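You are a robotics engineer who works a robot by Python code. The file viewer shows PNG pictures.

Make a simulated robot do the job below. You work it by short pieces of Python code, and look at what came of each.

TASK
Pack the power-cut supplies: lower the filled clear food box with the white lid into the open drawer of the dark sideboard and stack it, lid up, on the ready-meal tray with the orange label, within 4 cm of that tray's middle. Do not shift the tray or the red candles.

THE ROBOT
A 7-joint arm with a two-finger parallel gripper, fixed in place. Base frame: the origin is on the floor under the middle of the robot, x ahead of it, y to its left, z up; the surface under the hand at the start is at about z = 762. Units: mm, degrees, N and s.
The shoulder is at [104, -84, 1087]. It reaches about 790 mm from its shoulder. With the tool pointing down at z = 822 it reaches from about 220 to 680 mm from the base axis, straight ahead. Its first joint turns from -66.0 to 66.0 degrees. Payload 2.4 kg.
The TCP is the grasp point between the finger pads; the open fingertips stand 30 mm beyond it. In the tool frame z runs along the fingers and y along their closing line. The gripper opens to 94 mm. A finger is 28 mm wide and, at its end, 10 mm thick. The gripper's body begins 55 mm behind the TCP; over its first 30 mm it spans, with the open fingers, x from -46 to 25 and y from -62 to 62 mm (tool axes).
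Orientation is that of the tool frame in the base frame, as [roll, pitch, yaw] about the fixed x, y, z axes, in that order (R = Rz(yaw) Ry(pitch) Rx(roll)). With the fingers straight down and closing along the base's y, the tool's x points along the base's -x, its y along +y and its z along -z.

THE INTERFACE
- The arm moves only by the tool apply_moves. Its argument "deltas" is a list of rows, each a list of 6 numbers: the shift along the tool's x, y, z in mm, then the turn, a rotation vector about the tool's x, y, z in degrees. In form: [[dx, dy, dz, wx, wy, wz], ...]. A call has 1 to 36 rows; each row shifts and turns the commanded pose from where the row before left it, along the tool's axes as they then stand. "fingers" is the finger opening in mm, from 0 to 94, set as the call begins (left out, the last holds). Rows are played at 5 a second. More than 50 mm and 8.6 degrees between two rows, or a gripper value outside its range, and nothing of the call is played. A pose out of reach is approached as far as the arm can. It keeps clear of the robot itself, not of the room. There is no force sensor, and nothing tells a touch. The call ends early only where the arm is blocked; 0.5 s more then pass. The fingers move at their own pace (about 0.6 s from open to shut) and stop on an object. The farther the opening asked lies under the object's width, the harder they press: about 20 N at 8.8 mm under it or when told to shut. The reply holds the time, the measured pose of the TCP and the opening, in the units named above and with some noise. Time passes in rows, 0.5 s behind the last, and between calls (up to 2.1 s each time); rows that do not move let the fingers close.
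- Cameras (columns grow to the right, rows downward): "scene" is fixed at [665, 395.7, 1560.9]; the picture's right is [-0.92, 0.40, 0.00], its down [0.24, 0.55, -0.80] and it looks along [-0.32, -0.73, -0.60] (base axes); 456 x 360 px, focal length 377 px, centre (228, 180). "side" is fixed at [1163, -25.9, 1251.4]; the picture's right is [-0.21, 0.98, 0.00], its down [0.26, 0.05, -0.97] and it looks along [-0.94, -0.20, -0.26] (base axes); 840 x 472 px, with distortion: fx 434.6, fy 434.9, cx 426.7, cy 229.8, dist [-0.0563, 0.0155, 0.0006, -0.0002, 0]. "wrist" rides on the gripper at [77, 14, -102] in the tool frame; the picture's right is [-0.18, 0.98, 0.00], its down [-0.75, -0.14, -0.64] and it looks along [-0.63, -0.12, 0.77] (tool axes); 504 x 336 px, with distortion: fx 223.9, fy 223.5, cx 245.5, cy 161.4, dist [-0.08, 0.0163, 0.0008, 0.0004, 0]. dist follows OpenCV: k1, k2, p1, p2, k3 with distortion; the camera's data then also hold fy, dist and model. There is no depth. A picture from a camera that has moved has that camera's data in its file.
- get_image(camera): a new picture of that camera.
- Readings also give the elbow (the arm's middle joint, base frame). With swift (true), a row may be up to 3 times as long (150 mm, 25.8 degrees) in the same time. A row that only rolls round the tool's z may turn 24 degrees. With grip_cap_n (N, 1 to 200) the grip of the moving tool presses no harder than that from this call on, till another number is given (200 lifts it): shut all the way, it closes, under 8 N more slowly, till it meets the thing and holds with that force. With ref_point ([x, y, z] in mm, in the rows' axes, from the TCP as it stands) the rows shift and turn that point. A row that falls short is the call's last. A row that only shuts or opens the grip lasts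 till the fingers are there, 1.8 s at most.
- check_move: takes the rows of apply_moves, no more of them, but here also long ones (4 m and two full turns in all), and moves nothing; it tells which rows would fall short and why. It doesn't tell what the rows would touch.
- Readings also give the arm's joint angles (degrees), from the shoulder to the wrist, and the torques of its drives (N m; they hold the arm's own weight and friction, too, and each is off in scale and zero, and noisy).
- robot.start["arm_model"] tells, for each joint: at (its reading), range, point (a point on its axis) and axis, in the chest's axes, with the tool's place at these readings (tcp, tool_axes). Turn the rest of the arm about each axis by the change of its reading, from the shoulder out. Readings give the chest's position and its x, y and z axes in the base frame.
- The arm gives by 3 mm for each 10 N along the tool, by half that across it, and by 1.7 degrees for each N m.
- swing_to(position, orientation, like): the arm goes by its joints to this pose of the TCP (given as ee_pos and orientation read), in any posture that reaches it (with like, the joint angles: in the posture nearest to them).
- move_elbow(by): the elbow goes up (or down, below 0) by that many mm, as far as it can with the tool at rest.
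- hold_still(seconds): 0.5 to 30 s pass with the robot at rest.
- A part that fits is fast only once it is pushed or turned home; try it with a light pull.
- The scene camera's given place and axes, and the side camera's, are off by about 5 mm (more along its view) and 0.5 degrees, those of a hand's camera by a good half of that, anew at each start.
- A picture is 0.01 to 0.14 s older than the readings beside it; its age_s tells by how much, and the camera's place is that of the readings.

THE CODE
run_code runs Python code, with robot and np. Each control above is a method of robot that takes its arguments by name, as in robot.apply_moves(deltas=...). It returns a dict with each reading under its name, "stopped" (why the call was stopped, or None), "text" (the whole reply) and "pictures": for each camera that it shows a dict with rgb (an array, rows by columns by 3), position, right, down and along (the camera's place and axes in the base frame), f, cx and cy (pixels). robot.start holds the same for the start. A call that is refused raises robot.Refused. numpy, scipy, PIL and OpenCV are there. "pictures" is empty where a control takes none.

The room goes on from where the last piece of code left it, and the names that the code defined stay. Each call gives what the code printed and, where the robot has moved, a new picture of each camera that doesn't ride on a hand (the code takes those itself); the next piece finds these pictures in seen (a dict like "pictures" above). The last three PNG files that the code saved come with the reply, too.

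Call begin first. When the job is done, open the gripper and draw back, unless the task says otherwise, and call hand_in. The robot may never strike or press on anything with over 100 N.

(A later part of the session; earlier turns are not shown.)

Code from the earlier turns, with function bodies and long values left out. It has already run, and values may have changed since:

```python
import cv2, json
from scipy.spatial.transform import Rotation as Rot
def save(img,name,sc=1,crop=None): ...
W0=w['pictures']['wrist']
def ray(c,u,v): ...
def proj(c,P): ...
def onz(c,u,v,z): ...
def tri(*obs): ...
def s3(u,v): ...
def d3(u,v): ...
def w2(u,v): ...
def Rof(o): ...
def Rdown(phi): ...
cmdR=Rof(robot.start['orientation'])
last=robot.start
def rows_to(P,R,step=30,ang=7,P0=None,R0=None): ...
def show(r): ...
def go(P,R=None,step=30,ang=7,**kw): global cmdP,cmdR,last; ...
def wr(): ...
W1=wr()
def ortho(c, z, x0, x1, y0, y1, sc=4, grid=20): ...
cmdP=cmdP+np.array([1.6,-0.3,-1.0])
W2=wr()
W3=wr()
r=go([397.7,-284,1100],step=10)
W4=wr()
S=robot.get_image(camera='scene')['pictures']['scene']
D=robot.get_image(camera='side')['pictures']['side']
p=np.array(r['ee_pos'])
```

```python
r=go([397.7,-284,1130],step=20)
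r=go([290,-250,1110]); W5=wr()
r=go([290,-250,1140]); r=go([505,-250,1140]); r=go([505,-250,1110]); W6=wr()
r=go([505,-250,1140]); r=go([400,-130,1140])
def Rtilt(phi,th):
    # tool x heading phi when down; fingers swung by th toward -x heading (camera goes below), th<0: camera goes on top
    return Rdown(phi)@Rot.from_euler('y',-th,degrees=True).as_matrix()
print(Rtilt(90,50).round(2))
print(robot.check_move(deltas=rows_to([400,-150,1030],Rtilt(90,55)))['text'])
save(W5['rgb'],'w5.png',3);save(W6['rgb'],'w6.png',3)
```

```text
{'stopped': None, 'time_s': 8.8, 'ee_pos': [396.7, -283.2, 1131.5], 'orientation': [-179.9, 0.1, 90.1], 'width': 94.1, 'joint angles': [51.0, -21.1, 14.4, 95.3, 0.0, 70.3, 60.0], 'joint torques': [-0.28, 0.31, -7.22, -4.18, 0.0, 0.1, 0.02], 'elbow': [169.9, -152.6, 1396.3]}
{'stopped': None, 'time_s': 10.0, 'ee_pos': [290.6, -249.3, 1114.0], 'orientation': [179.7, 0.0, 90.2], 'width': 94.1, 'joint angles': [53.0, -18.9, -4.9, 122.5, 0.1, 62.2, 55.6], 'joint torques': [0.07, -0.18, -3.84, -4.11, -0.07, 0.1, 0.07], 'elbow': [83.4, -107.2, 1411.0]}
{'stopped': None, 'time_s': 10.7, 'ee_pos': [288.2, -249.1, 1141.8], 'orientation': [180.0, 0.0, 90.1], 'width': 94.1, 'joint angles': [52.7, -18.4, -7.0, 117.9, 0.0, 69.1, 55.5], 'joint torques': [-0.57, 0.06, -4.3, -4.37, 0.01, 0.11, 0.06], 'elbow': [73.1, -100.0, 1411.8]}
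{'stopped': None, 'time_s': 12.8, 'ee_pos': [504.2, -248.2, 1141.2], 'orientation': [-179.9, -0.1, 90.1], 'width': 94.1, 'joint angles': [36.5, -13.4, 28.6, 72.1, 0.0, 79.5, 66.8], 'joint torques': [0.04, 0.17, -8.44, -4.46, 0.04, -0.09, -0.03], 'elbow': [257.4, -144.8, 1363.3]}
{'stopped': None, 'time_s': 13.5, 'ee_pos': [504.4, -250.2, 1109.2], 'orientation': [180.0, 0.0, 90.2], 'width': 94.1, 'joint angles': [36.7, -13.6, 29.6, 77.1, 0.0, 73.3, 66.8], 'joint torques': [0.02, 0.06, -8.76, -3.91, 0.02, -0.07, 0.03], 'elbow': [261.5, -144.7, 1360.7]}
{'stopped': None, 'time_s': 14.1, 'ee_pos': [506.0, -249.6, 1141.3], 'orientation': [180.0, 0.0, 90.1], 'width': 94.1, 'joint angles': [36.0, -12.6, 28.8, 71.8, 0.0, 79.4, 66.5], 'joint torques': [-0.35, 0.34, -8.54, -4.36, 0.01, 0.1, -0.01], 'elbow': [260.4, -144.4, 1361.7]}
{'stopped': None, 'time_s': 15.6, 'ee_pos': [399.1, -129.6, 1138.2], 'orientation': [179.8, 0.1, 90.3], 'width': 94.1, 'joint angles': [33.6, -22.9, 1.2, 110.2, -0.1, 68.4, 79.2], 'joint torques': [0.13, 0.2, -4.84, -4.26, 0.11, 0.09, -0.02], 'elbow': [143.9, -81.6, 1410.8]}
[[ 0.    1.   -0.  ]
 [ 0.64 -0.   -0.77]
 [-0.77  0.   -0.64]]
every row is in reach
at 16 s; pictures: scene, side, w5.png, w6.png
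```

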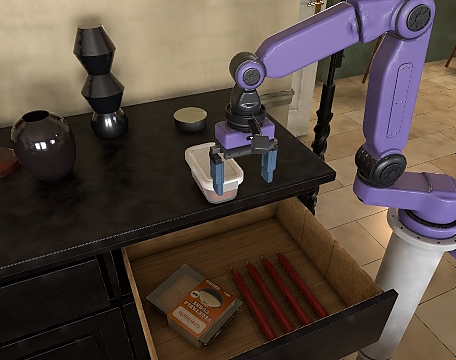

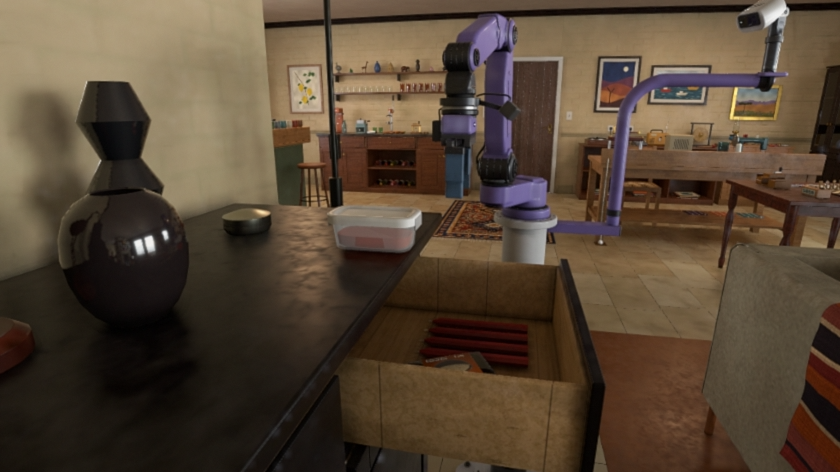

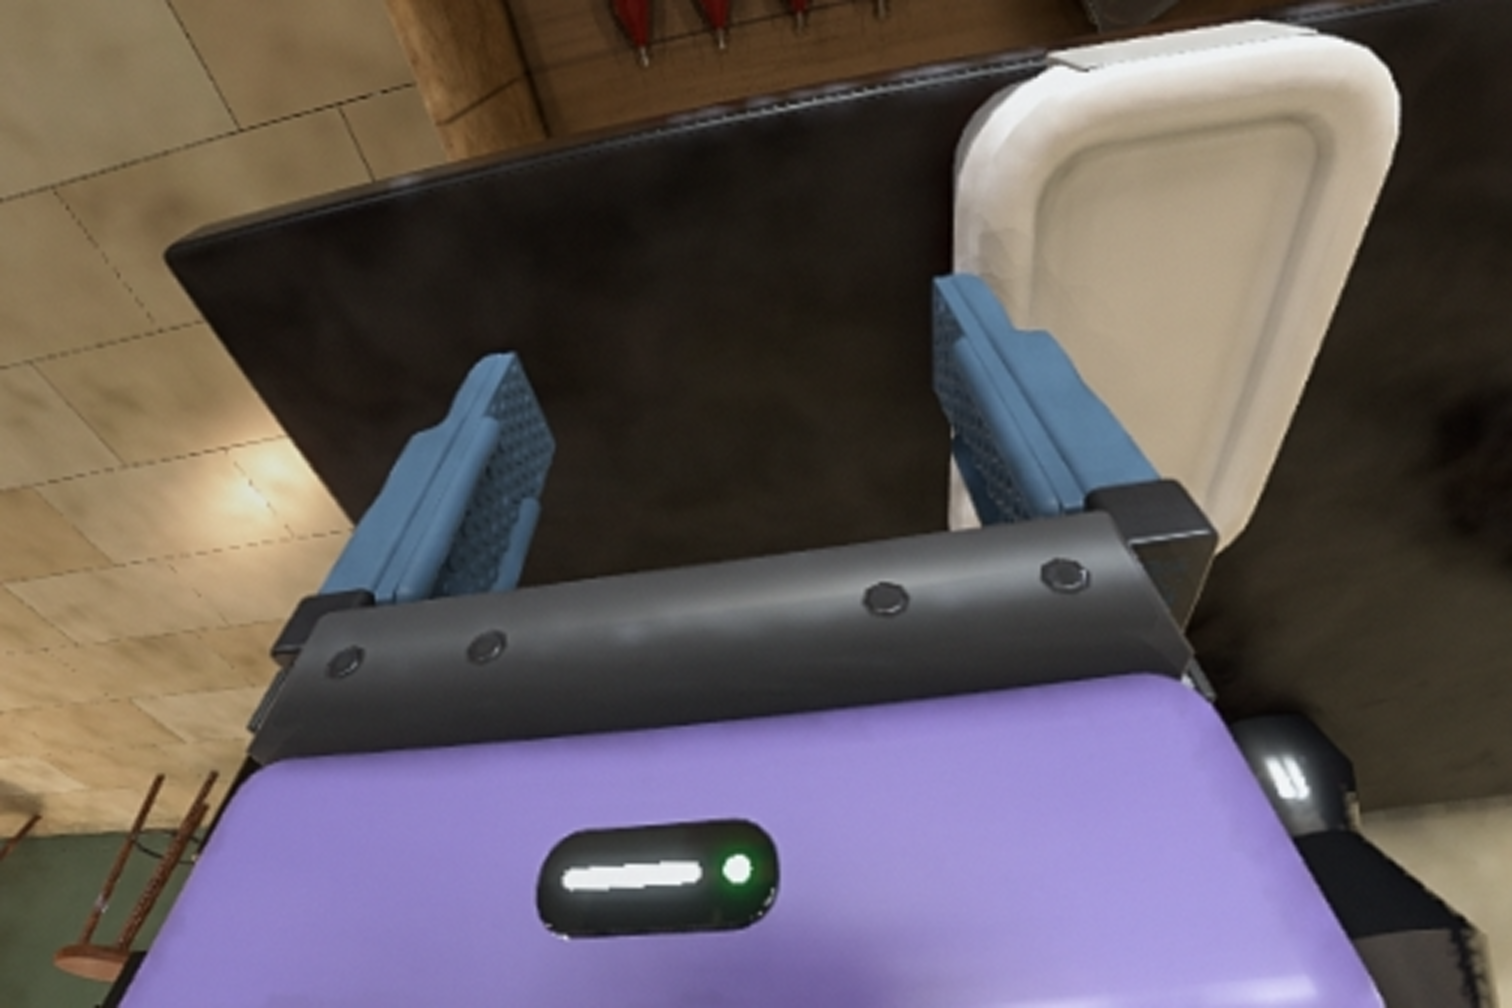

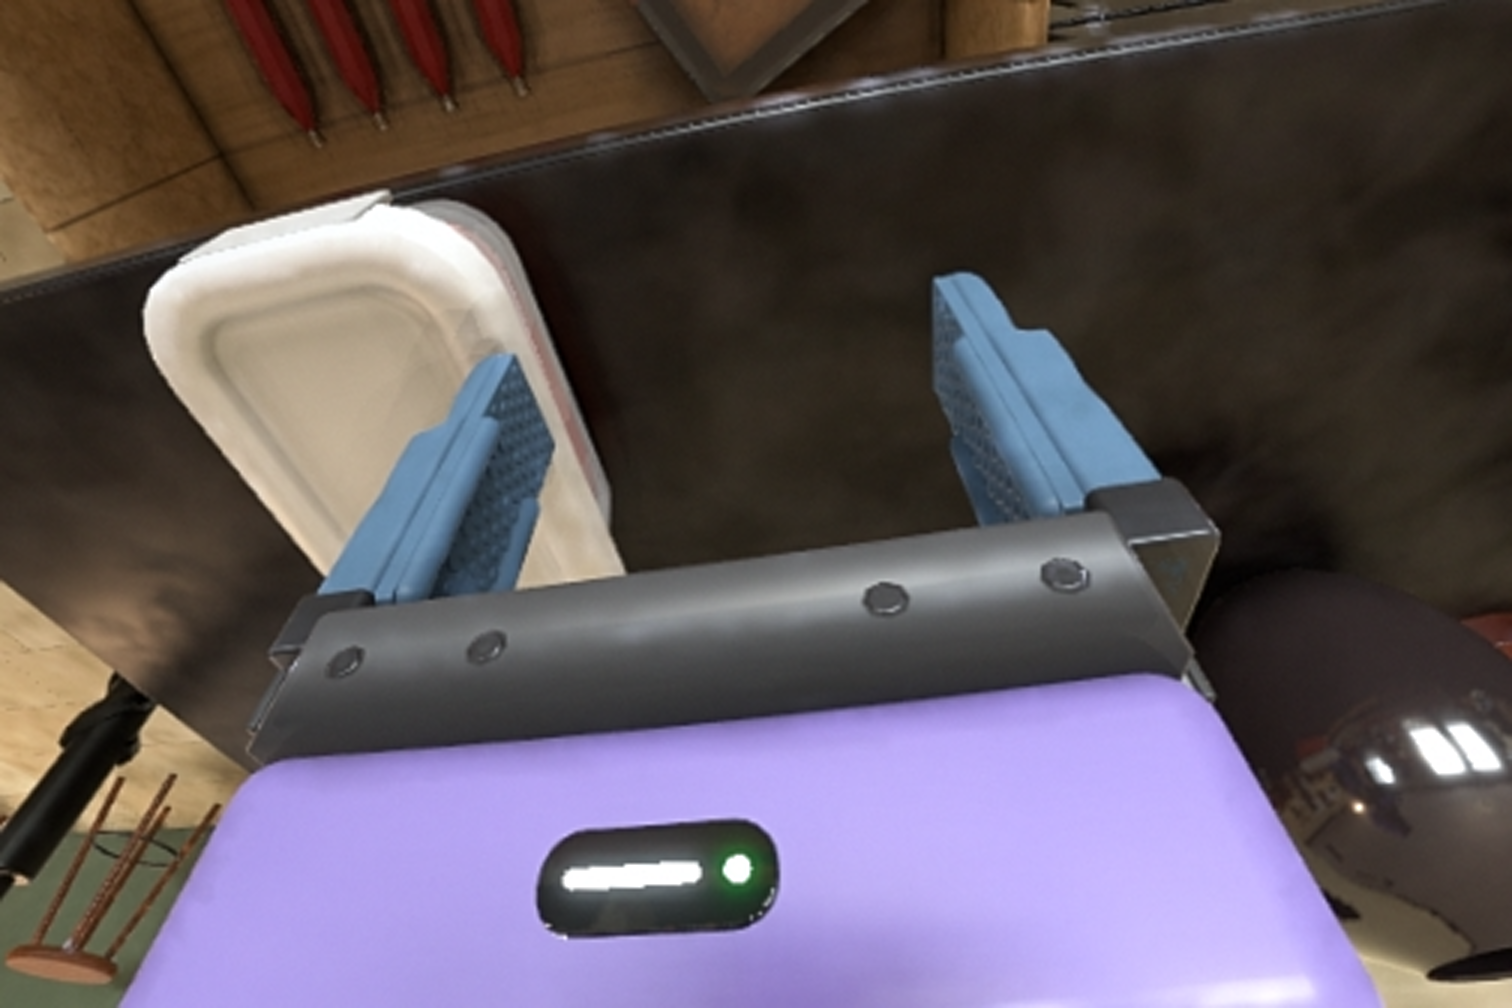

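```python
r=go([398,-110,1100],Rtilt(90,55))
r=go([390,-135,1035],step=20); W7=wr()
save(W7['rgb'],'w7.png',3)
print(W7['position'])
def orthoY(c,y,x0,x1,z0,z1,sc=8,grid=10):
    c2=dict(c); M=np.array([[-1,0,0],[0,0,1],[0,1,0.]])  # new x=-x, new y=z, new z=y
    for k in('position','right','down','along'): c2[k]=M@c[k]
    return ortho(c2,y,-x1,-x0,z0,z1,sc,grid)
save(orthoY(W7,-232,330,470,980,1080,10),'o.png')
```

```text
{'stopped': None, 'time_s': 17.8, 'ee_pos': [396.5, -108.3, 1100.9], 'orientation': [-179.8, 54.8, 90.0], 'width': 94.1, 'joint angles': [10.1, -26.3, 10.8, 128.4, -54.9, 73.3, 139.0], 'joint torques': [-0.3, -0.01, -4.76, -2.71, -0.7, 0.74, 0.07], 'elbow': [207.1, -0.0, 1401.3]}
{'stopped': None, 'time_s': 19.0, 'ee_pos': [388.4, -135.5, 1036.4], 'orientation': [-179.8, 55.0, 90.2], 'width': 94.1, 'joint angles': [13.7, -26.5, 21.1, 134.2, -63.0, 63.6, 152.8], 'joint torques': [0.04, 0.15, -5.91, -2.19, -0.27, 0.76, -0.02], 'elbow': [254.1, -3.6, 1377.7]}
[ 402.6   -8.5 1030.1]
at 19 s; pictures: scene, side, w7.png, o.png
```

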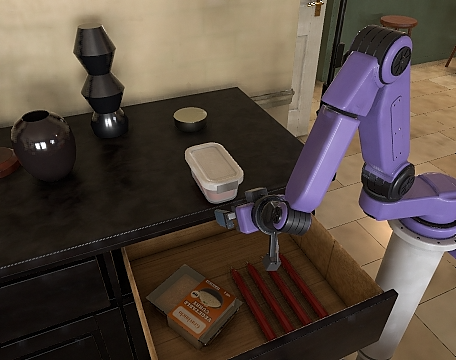

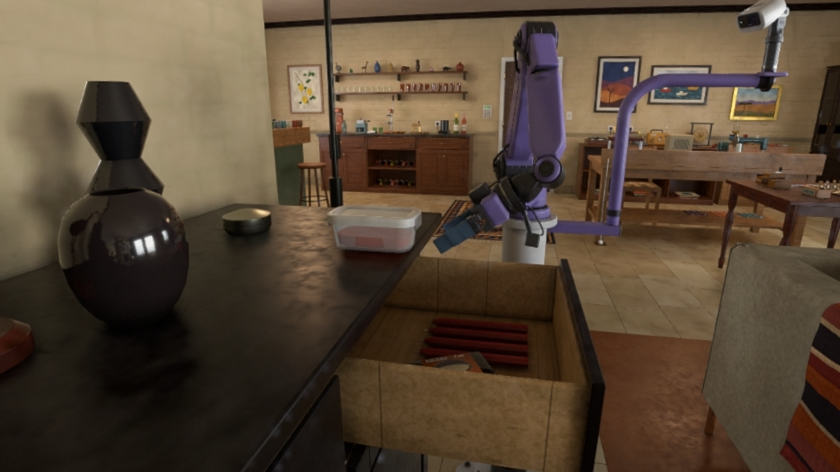

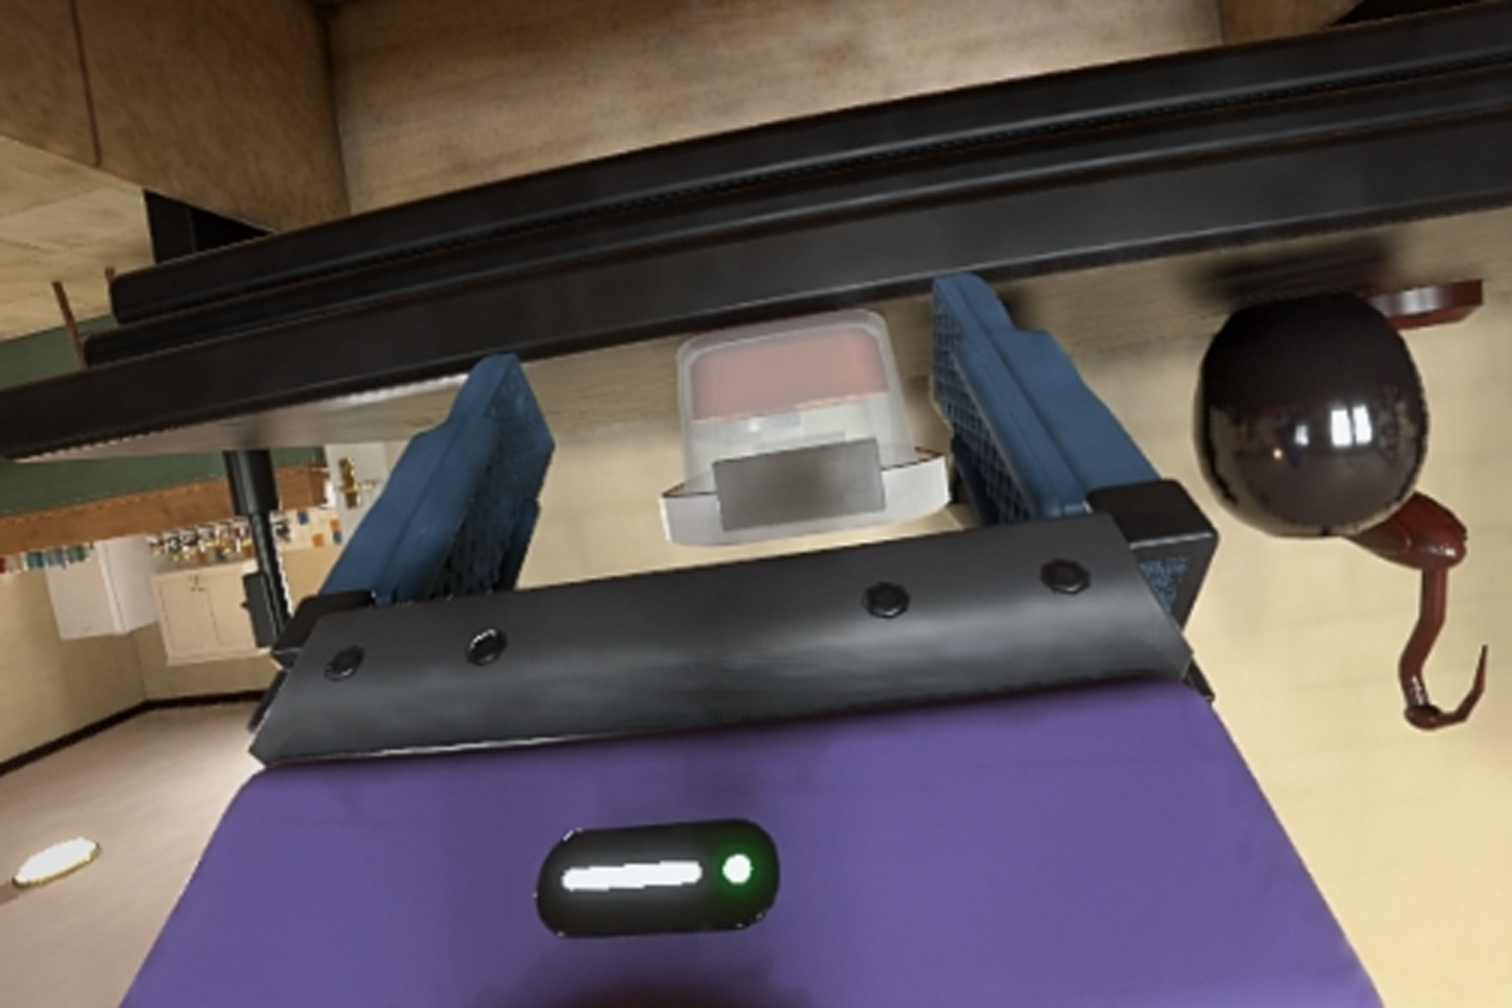

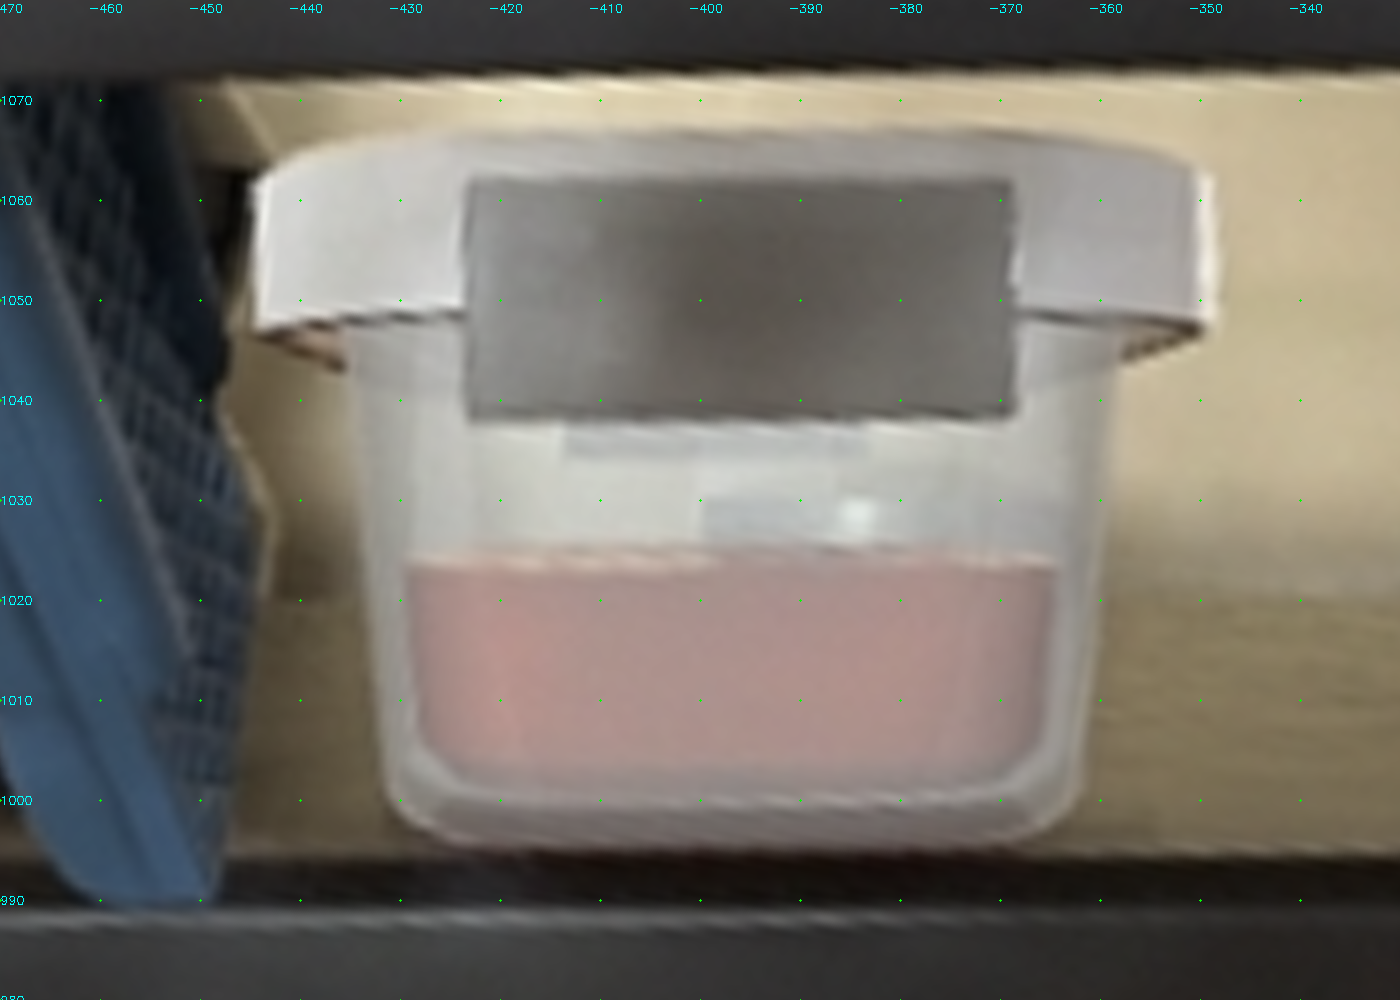

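```python
r=go([398,-100,1100]); r=go([420,-80,1120],Rdown(90))
r=go([500,-90,1080]); W8=wr()
r=go([515,-100,960],step=25); W9=wr()
r=go([440,-100,960],step=25); W10=wr()
save(W8['rgb'],'w8.png',3);save(W9['rgb'],'w9.png',3);save(W10['rgb'],'w10.png',3)
```

```text
{'stopped': None, 'time_s': 20.0, 'ee_pos': [397.4, -100.2, 1102.7], 'orientation': [-179.8, 54.7, 90.1], 'width': 94.1, 'joint angles': [8.6, -25.9, 10.7, 128.2, -54.1, 74.1, 139.2], 'joint torques': [0.07, 0.12, -4.93, -2.66, -0.69, 0.71, 0.07], 'elbow': [212.3, 3.8, 1400.5]}
{'stopped': None, 'time_s': 22.0, 'ee_pos': [419.5, -78.0, 1121.1], 'orientation': [-179.6, 0.0, 90.3], 'width': 94.1, 'joint angles': [26.6, -23.2, 4.1, 111.0, -0.1, 65.3, 86.4], 'joint torques': [0.04, 0.09, -5.11, -3.85, -0.01, 0.0, 0.03], 'elbow': [167.2, -63.4, 1407.2]}
{'stopped': None, 'time_s': 23.1, 'ee_pos': [500.4, -87.1, 1081.3], 'orientation': [-179.5, 0.1, 90.3], 'width': 94.1, 'joint angles': [24.3, -19.5, 21.6, 96.1, -0.2, 62.8, 85.1], 'joint torques': [0.23, -0.16, -7.77, -3.65, -0.02, -0.08, 0.03], 'elbow': [255.1, -66.0, 1380.2]}
{'stopped': None, 'time_s': 24.6, 'ee_pos': [514.9, -98.2, 960.1], 'orientation': [-179.6, 0.1, 90.3], 'width': 94.1, 'joint angles': [24.4, -18.2, 36.7, 100.7, -0.3, 43.0, 83.9], 'joint torques': [0.08, 0.08, -8.85, -3.16, -0.03, 0.08, -0.01], 'elbow': [316.9, -77.4, 1338.0]}
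{'stopped': None, 'time_s': 25.7, 'ee_pos': [439.0, -97.8, 959.9], 'orientation': [-179.7, 0.2, 90.2], 'width': 94.1, 'joint angles': [30.1, -24.8, 26.9, 119.6, -0.4, 33.8, 84.9], 'joint torques': [0.22, 0.46, -7.2, -2.75, 0.09, 0.08, -0.02], 'elbow': [270.9, -79.6, 1368.7]}
at 26 s; pictures: scene, side, w8.png, w9.png, w10.png
```

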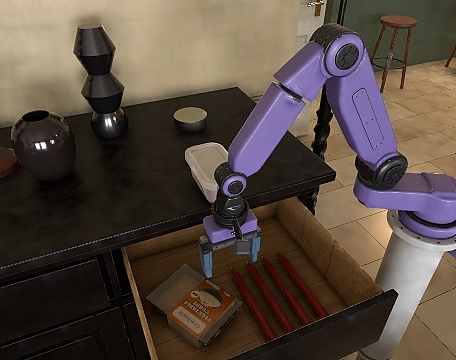

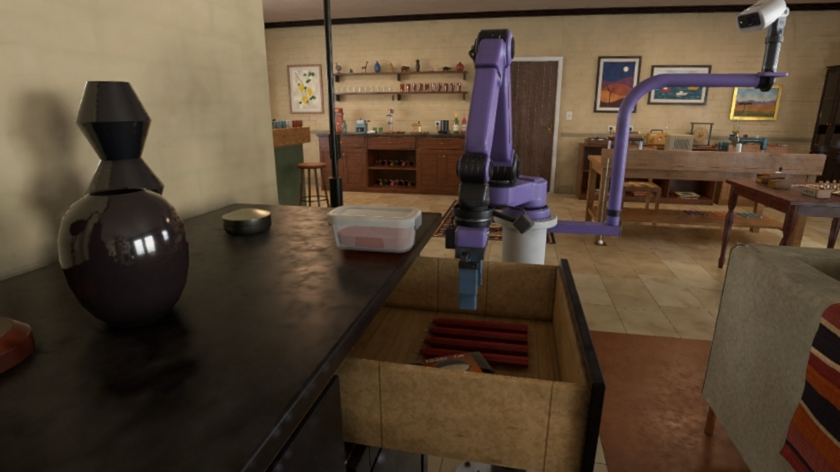

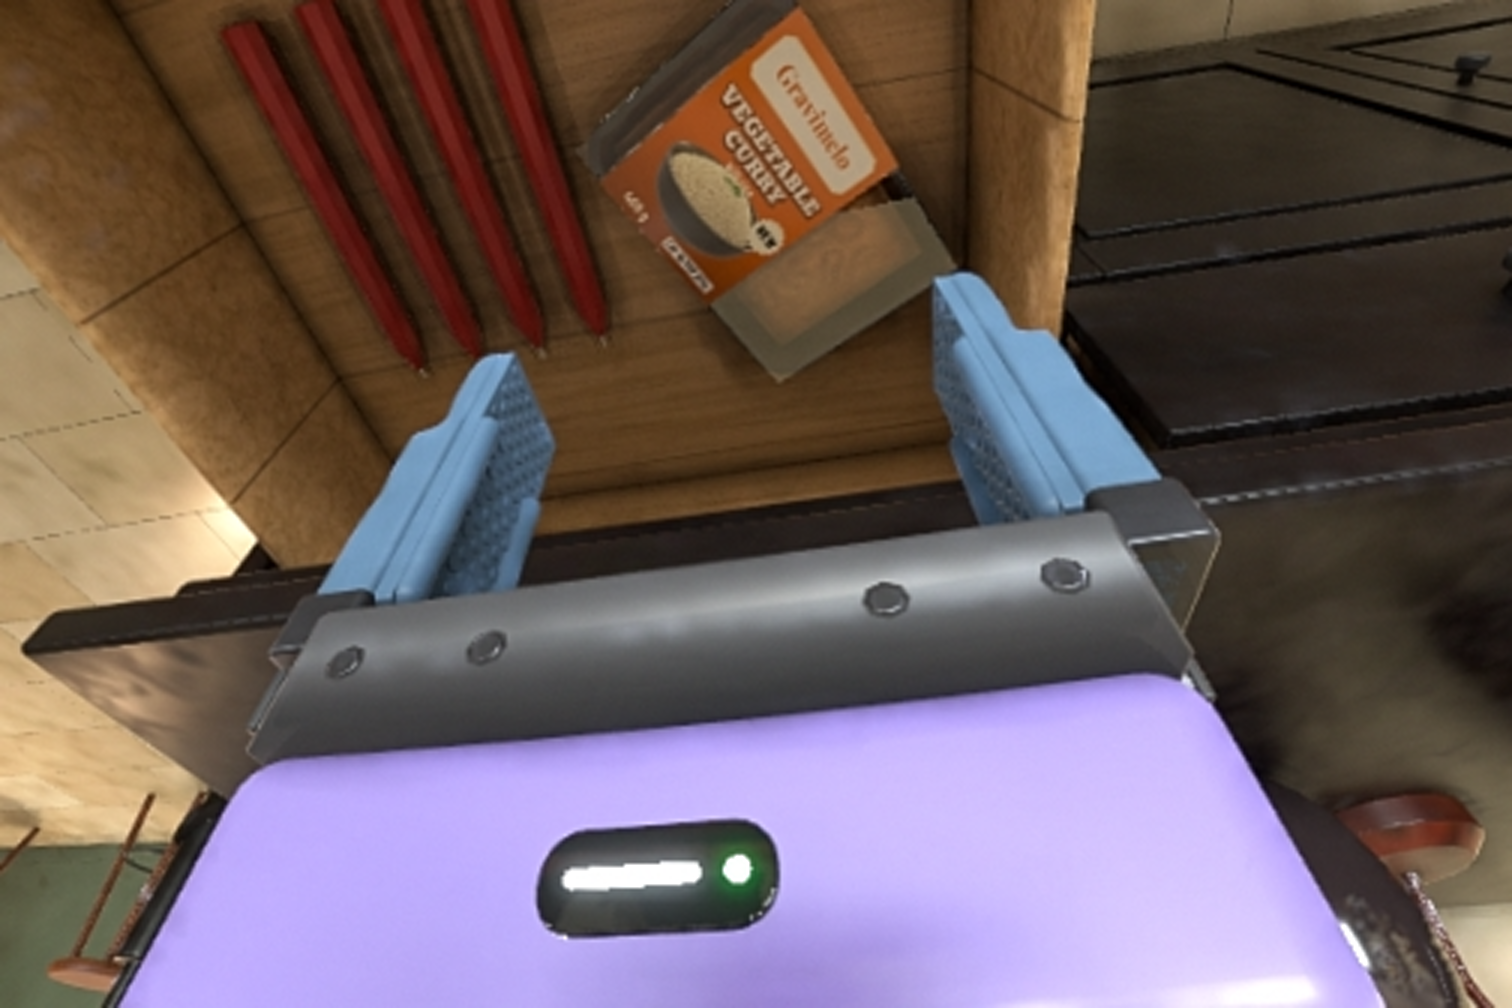

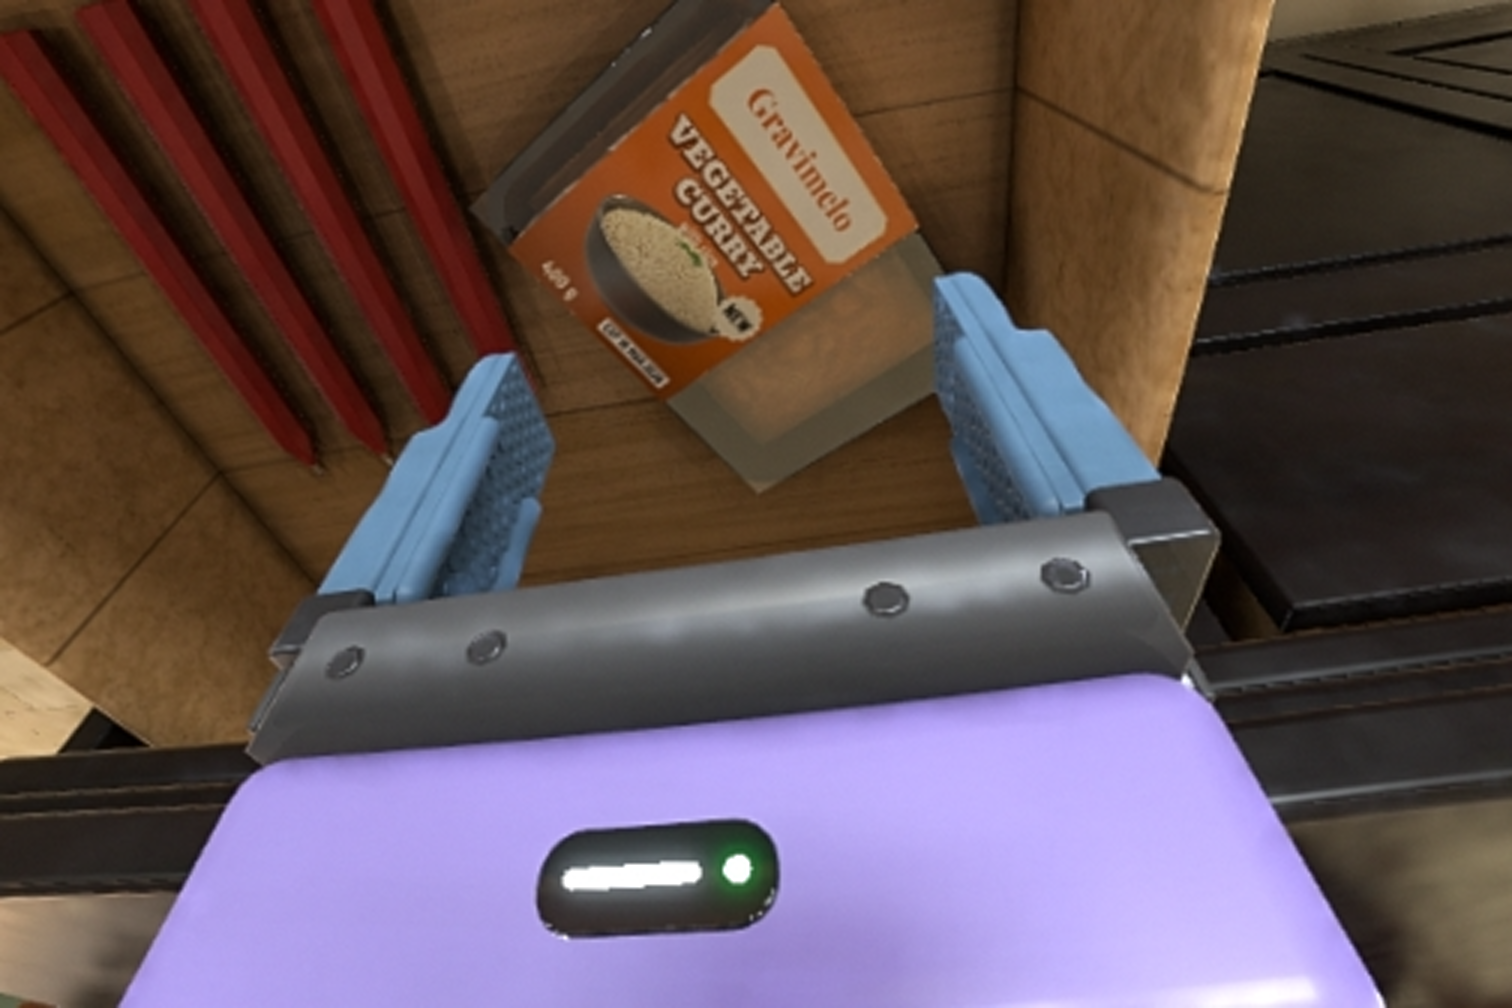

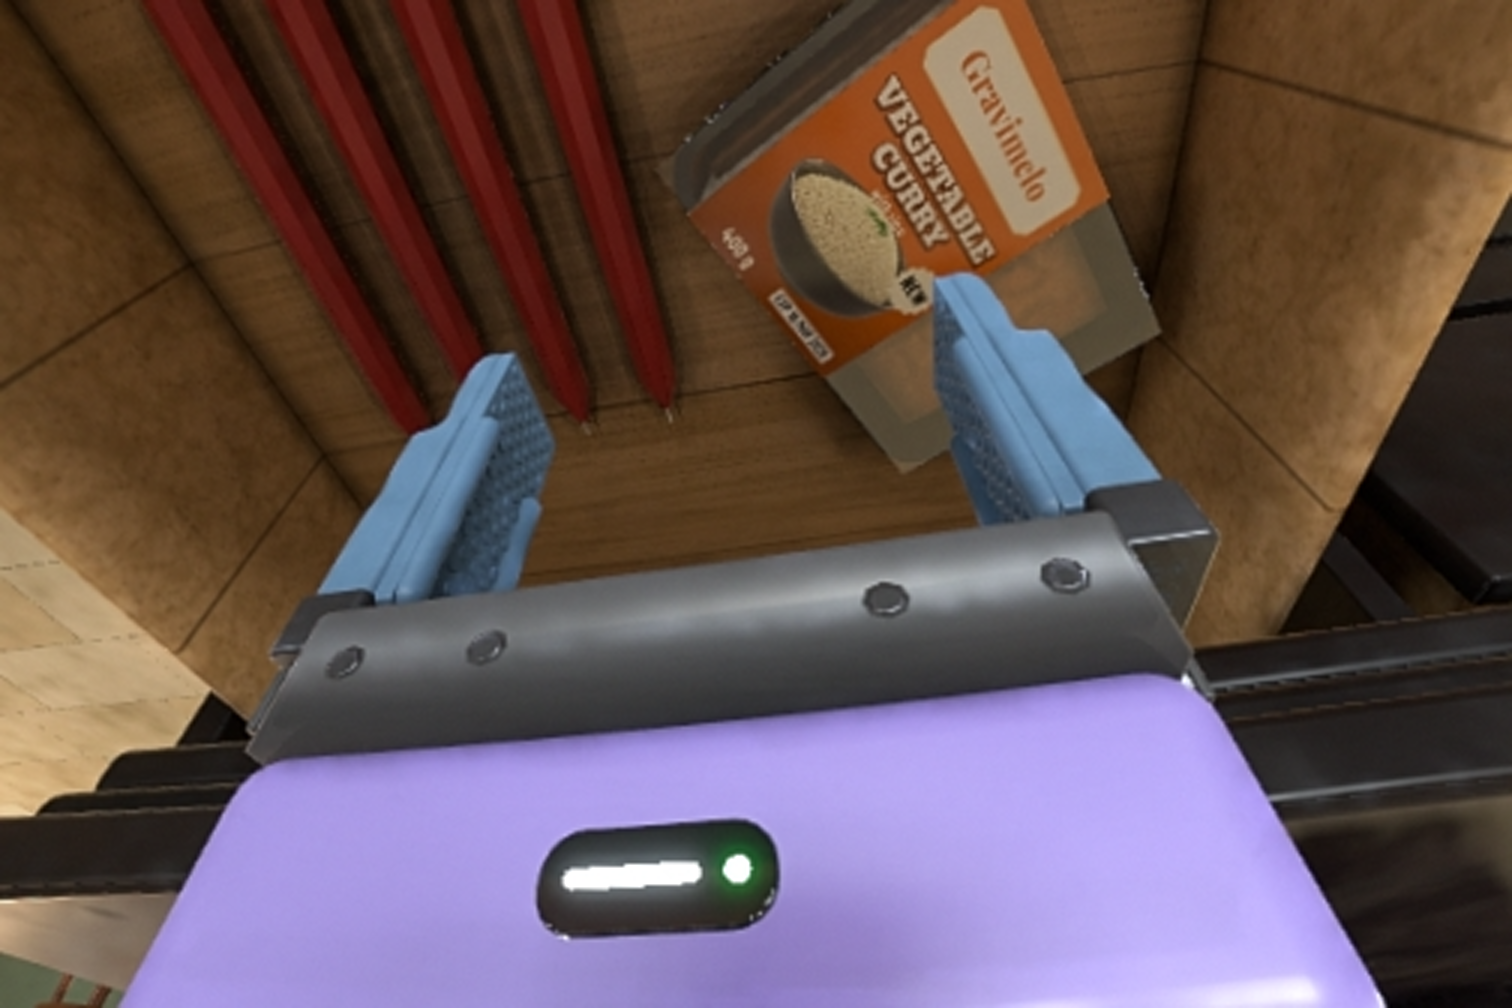

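```python
def x3(c,u,v): return (c,(u+.5)/3-.5,(v+.5)/3-.5)
print('sleeve A',tri(x3(W8,599,180),x3(W9,510,249),x3(W10,689,213)))
print('sleeve B',tri(x3(W8,709,304),x3(W9,665,400),x3(W10,822,376),x3(W3,858,152)))
print('sleeve C',tri(x3(W8,898,168),x3(W9,918,227),x3(W10,1110,197)))
print('sleeve D',tri(x3(W8,797,4),x3(W9,778,3),w2(497,188+0)))
print('tray far',tri(x3(W8,780,381),x3(W9,759,493),x3(W10,903,474),x3(W3,916,239)))
print('tray left',tri(x3(W8,579,149),x3(W9,470,208),x3(W10,655,171)))
print('tray right',tri(x3(W10,1162,332),x3(W3,1106,114),w2(417,250)))
print('seam floor R1',tri(x3(W8,968,68),x3(W9,1016,88),x3(W10,1201,60)))
print('seam top R1',tri(x3(W8,1080,122),x3(W9,1222,194),x3(W10,1508,141)))
print('seam floor L1',tri(x3(W8,243,224),x3(W9,72,292),x3(W10,194,264)))
print('seam floor L2',tri(x3(W8,340,379),x3(W9,220,472),x3(W10,324,456)))
print('seam top L2',tri(x3(W8,230,506),x3(W9,48,664),x3(W10,175,654)))
print('wick1',tri(x3(W8,425,376),x3(W9,320,474),x3(W3,541,246),x3(W6,320,146)))
print('wick4',tri(x3(W8,604,346),x3(W10,674,422),x3(W3,731,208),x3(W6,521,95)))
print('top corner',tri(x3(W8,24,650),x3(W3,153,478),x3(W1,156,258),x3(W5,166,252)))
save(np.hstack([ortho(c,795,380,660,-280,20,3) for c in (W9,W10)]),'o.png')
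save(ortho(W0,920,130,700,-280,130,2),'o2.png')
save(ortho(W8,780,150,660,-300,30,3),'o3.png')
```

```text
sleeve A (array([ 419.7, -100.5,  795.2]), [1.7, 1.0, 0.7])
sleeve B (array([ 463.8, -186.1,  791.7]), [1.5, 0.7, 0.5, 2.1])
sleeve C (array([ 581.7, -121. ,  798.3]), [1.4, 0.6, 0.8])
sleeve D (array([539.1, -44.6, 778.6]), [6.2, 5.6, 11.7])
tray far (array([ 498.5, -247.2,  795.9]), [0.6, 0.2, 0.4, 0.3])
tray left (array([411.9, -82.1, 796.3]), [0.7, 0.3, 0.7])
tray right (array([ 623.9, -197.7,  776.5]), [3.4, 4.1, 5.9])
seam floor R1 (array([628.7, -84.4, 761.9]), [1.1, 1.0, 0.5])
seam top R1 (array([641.8, -89.4, 885.9]), [1.1, 1.7, 2.0])
seam floor L1 (array([163.8, -87.6, 749.1]), [1.1, 0.8, 1.8])
seam floor L2 (array([ 166.3, -209.7,  751.5]), [0.6, 0.8, 1.1])
seam top L2 (array([ 156.4, -215.1,  889.9]), [0.8, 0.9, 1.3])
wick1 (array([ 240.2, -216.7,  760. ]), [1.4, 0.7, 0.6, 1.7])
wick4 (array([ 381. , -216.4,  763.7]), [1.6, 2.7, 1.2, 0.4])
top corner (array([  94.8, -212.9,  994.6]), [0.6, 0.9, 0.7, 0.7])
at 26 s; pictures: o.png, o2.png, o3.png
```

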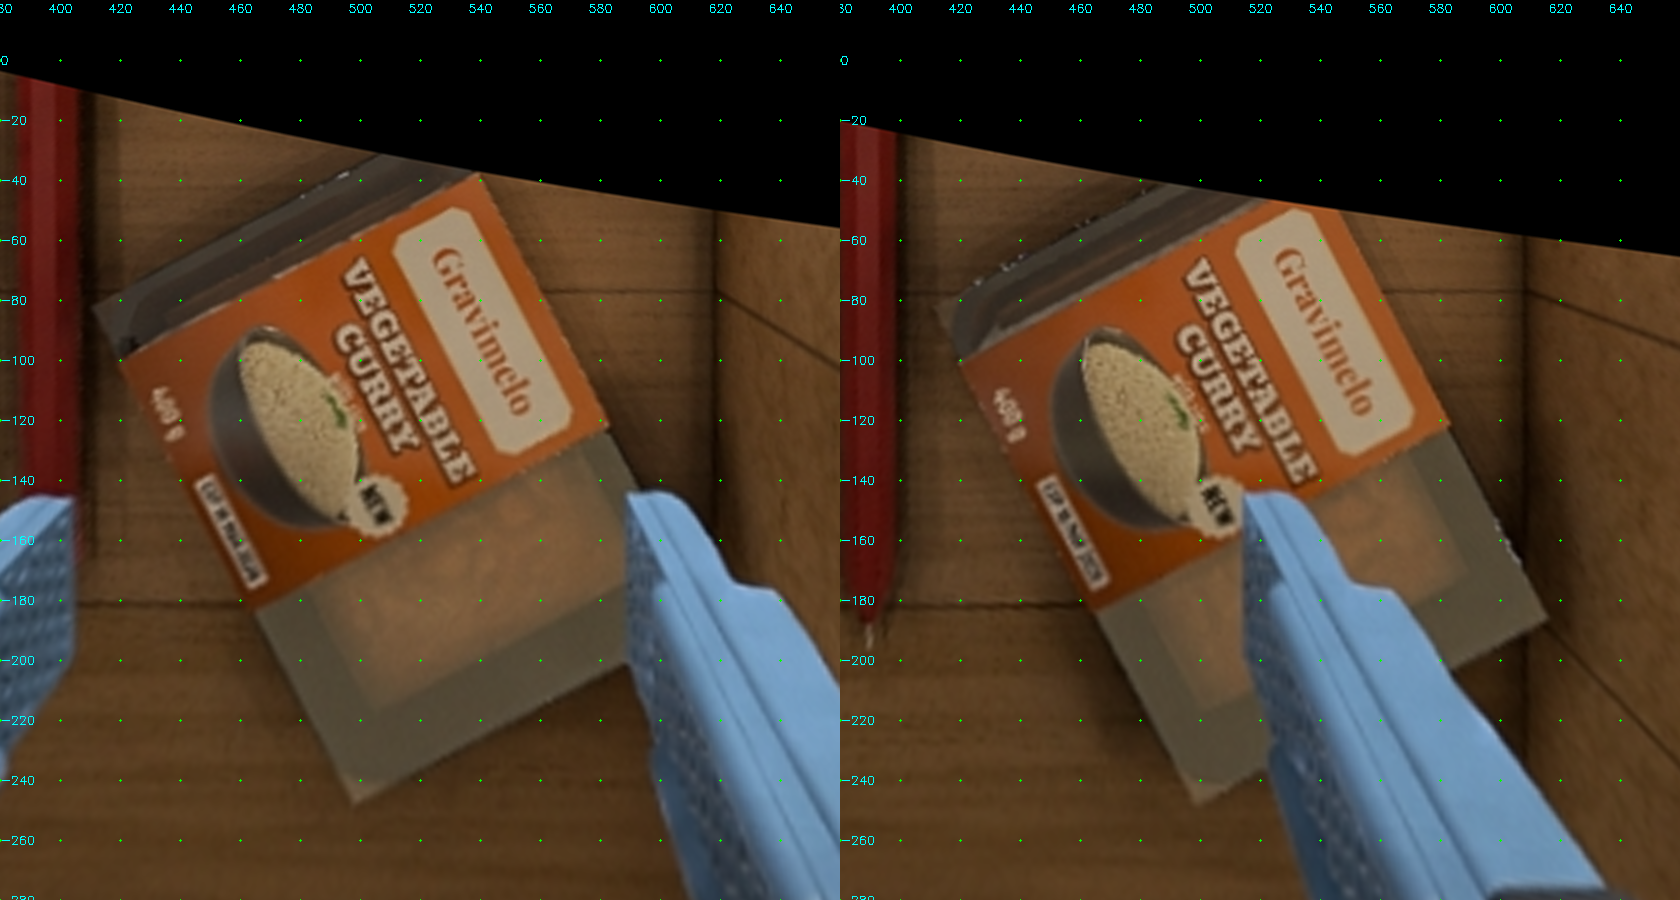

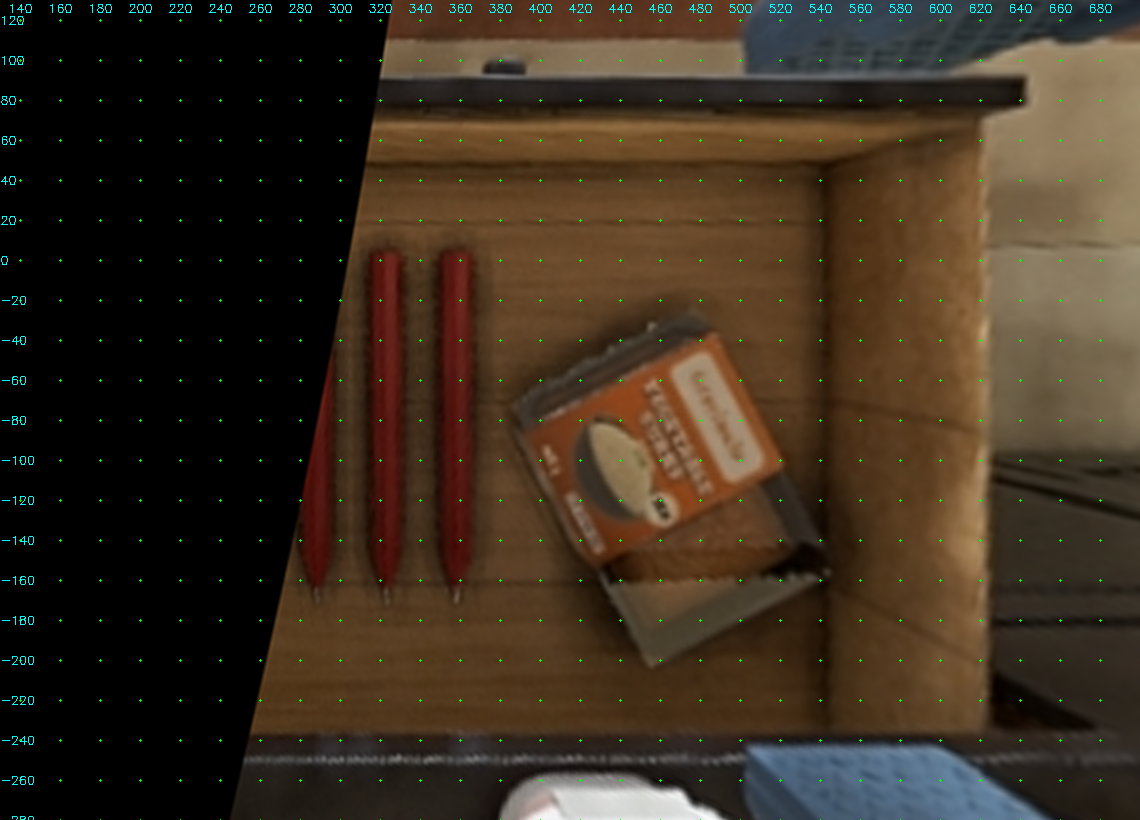

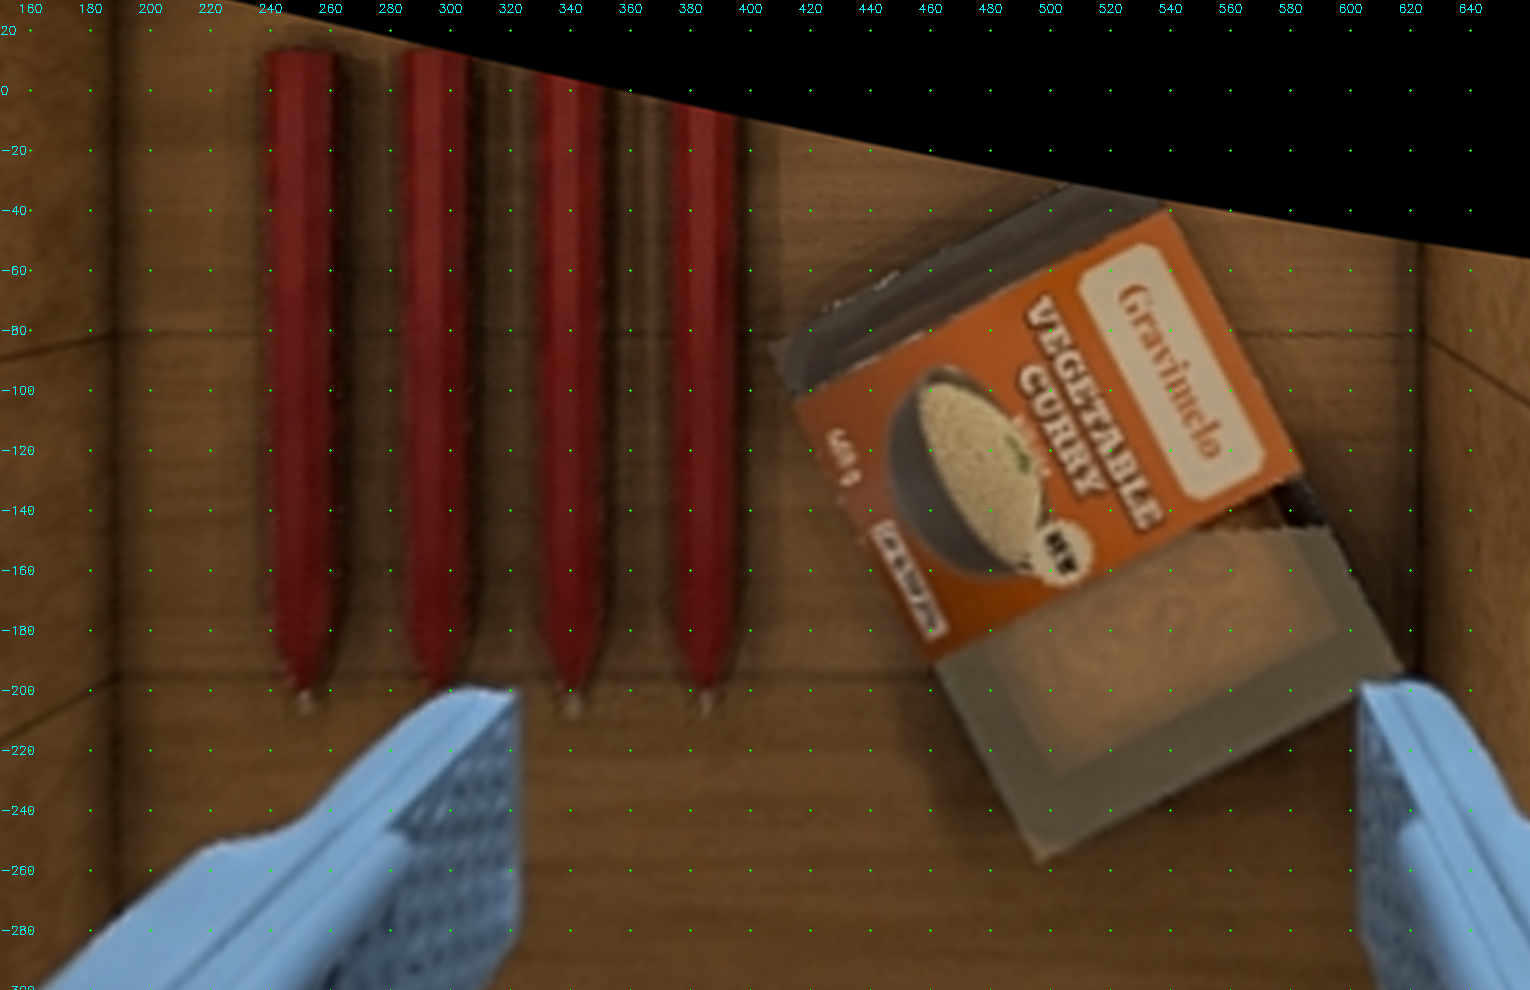

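```python
from scipy.optimize import least_squares
AM=robot.start['arm_model']; CH=np.array([0,0.3,1119.6])
q0=np.array(AM['at']);PT=np.array(AM['point']);AX=np.array(AM['axis']);AX/=np.linalg.norm(AX,axis=1)[:,None];RG=np.array(AM['range'])
def fk(q):
    R=np.eye(3);t=np.zeros(3);pts=[]
    for i in range(7):
        pts.append(R@PT[i]+t+CH)
        Ri=Rot.from_rotvec(AX[i]*np.radians(q[i]-q0[i])).as_matrix()
        t=R@(PT[i]-Ri@PT[i])+t;R=R@Ri
    return R@np.array(AM['tcp'])+t+CH,R@np.array(AM['tool_axes']).T,np.array(pts)
print(fk(last['joint angles'])[0],last['ee_pos'])
def ik(P,R,j1,seed):
    def f(x):
        p,r,_=fk(np.r_[j1,x]);return np.r_[p-P,200*Rot.from_matrix(R.T@r).as_rotvec()]
    s=least_squares(f,seed[1:]);return np.r_[j1,s.x],s.cost
def Rside(psi,th):
    a=np.radians(psi);t=np.radians(th)
    z=np.array([np.cos(a)*np.cos(t),np.sin(a)*np.cos(t),-np.sin(t)]);x=np.array([np.cos(a)*np.sin(t),np.sin(a)*np.sin(t),np.cos(t)])
    return np.stack([x,np.cross(z,x),z],1)
TC=np.array([513.5,-134,796.])
print('pick')
for j1 in(-40,-20,0,20,40):
    q,c=ik(np.array([397,-240,1021.]),Rside(-90,15),j1,np.array([0,-20,25,130,-80,80,-20.]));print(q.round(0),round(c,2),fk(q)[2][[3,5]].round(0).tolist())
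for psi in(-20,-30,-40):
    print('place',psi)
    R=Rside(psi,15);d=np.array([np.cos(np.radians(psi)),np.sin(np.radians(psi)),0])
    P=TC-44*d+[0,0,25]
    for j1 in(-60,-40,-20,0,20,40,60):
        q,c=ik(P,R,j1,np.array([0,-20,70,120,-140,90,-20.]));print(q.round(0),round(c,2),fk(q)[2][[3,5]].round(0).tolist())
```

```text
[439.34915138 -97.63503674 959.83435174] [439.0, -97.8, 959.9]
pick
[ -40.   65.   42.  120. -109.   68.  -18.] 0.0 [[297.0, -3.0, 1319.0], [397.0, -49.0, 1072.0]]
[ -20.   39.   39.  129. -106.   71.  -12.] 0.0 [[318.0, -21.0, 1329.0], [397.0, -49.0, 1072.0]]
[  0.  11.  38. 133. -98.  74.  -9.] 0.0 [[330.0, -36.0, 1334.0], [397.0, -49.0, 1072.0]]
[ 20. -19.  38. 132. -88.  75. -10.] 0.0 [[326.0, -48.0, 1333.0], [397.0, -49.0, 1072.0]]
[ 40. -47.  40. 126. -79.  77. -14.] 0.0 [[307.0, -60.0, 1327.0], [397.0, -49.0, 1072.0]]
place -20
[-60. 277. 178. 107.  30. 325. -30.] 0.0 [[80.0, 107.0, 828.0], [292.0, -54.0, 872.0]]
[ -40.   76.   81.  116. -196.   92.   -5.] 0.0 [[337.0, -87.0, 1136.0], [292.0, -54.0, 872.0]]
[ -20.   51.   84.  123. -191.  102.   -5.] 0.0 [[377.0, -104.0, 1124.0], [292.0, -54.0, 872.0]]
[   0.   19.   86.  127. -179.  108.    1.] 0.0 [[411.0, -94.0, 1112.0], [292.0, -54.0, 872.0]]
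[  20.  -17.   86.  127. -163.  107.   10.] 0.0 [[418.0, -60.0, 1111.0], [292.0, -54.0, 872.0]]
[  40.  -50.   84.  123. -151.   99.   13.] 0.0 [[391.0, -37.0, 1123.0], [292.0, -54.0, 872.0]]
[  60.  -75.   82.  116. -146.   90.   10.] 0.0 [[348.0, -38.0, 1136.0], [292.0, -54.0, 872.0]]
place -30
[-60. 269. 177. 108.  -3. 330.   3.] 0.0 [[76.0, 111.0, 827.0], [310.0, -16.0, 872.0]]
[ -40.   66.   82.  117. -177.   94.    1.] 0.0 [[364.0, -44.0, 1135.0], [310.0, -16.0, 872.0]]
[ -20.   39.   84.  123. -169.  101.    5.] 0.0 [[403.0, -48.0, 1124.0], [310.0, -16.0, 872.0]]
[   0.    5.   85.  126. -156.  103.   13.] 0.0 [[425.0, -27.0, 1116.0], [310.0, -16.0, 872.0]]
[  20.  -29.   85.  124. -142.   98.   18.] 0.0 [[415.0, 0.0, 1121.0], [310.0, -16.0, 872.0]]
[  40.  -59.   82.  119. -134.   90.   16.] 0.0 [[380.0, 7.0, 1132.0], [310.0, -16.0, 872.0]]
[  60.  -82.   81.  111. -130.   82.    9.] 0.0 [[337.0, -5.0, 1141.0], [310.0, -16.0, 872.0]]
place -40
[-60. 260. 178. 107. -34. 324.  34.] 0.0 [[84.0, 110.0, 828.0], [333.0, 17.0, 872.0]]
[ -40.   57.   81.  115. -158.   90.    6.] 0.0 [[382.0, 2.0, 1138.0], [333.0, 17.0, 872.0]]
[ -20.   28.   83.  121. -149.   95.   12.] 0.0 [[415.0, 6.0, 1129.0], [333.0, 17.0, 872.0]]
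[   0.   -5.   84.  122. -137.   94.   18.] 0.0 [[425.0, 25.0, 1126.0], [333.0, 17.0, 872.0]]
[  20.  -37.   82.  119. -126.   88.   18.] 0.0 [[406.0, 39.0, 1132.0], [333.0, 17.0, 872.0]]
[  40.  -64.   81.  113. -119.   81.   13.] 0.0 [[369.0, 33.0, 1140.0], [333.0, 17.0, 872.0]]
[  60.  -87.   80.  104. -114.   77.    4.] 0.0 [[328.0, 14.0, 1142.0], [333.0, 17.0, 872.0]]
at 26 s; pictures: none, as the robot has not moved
```

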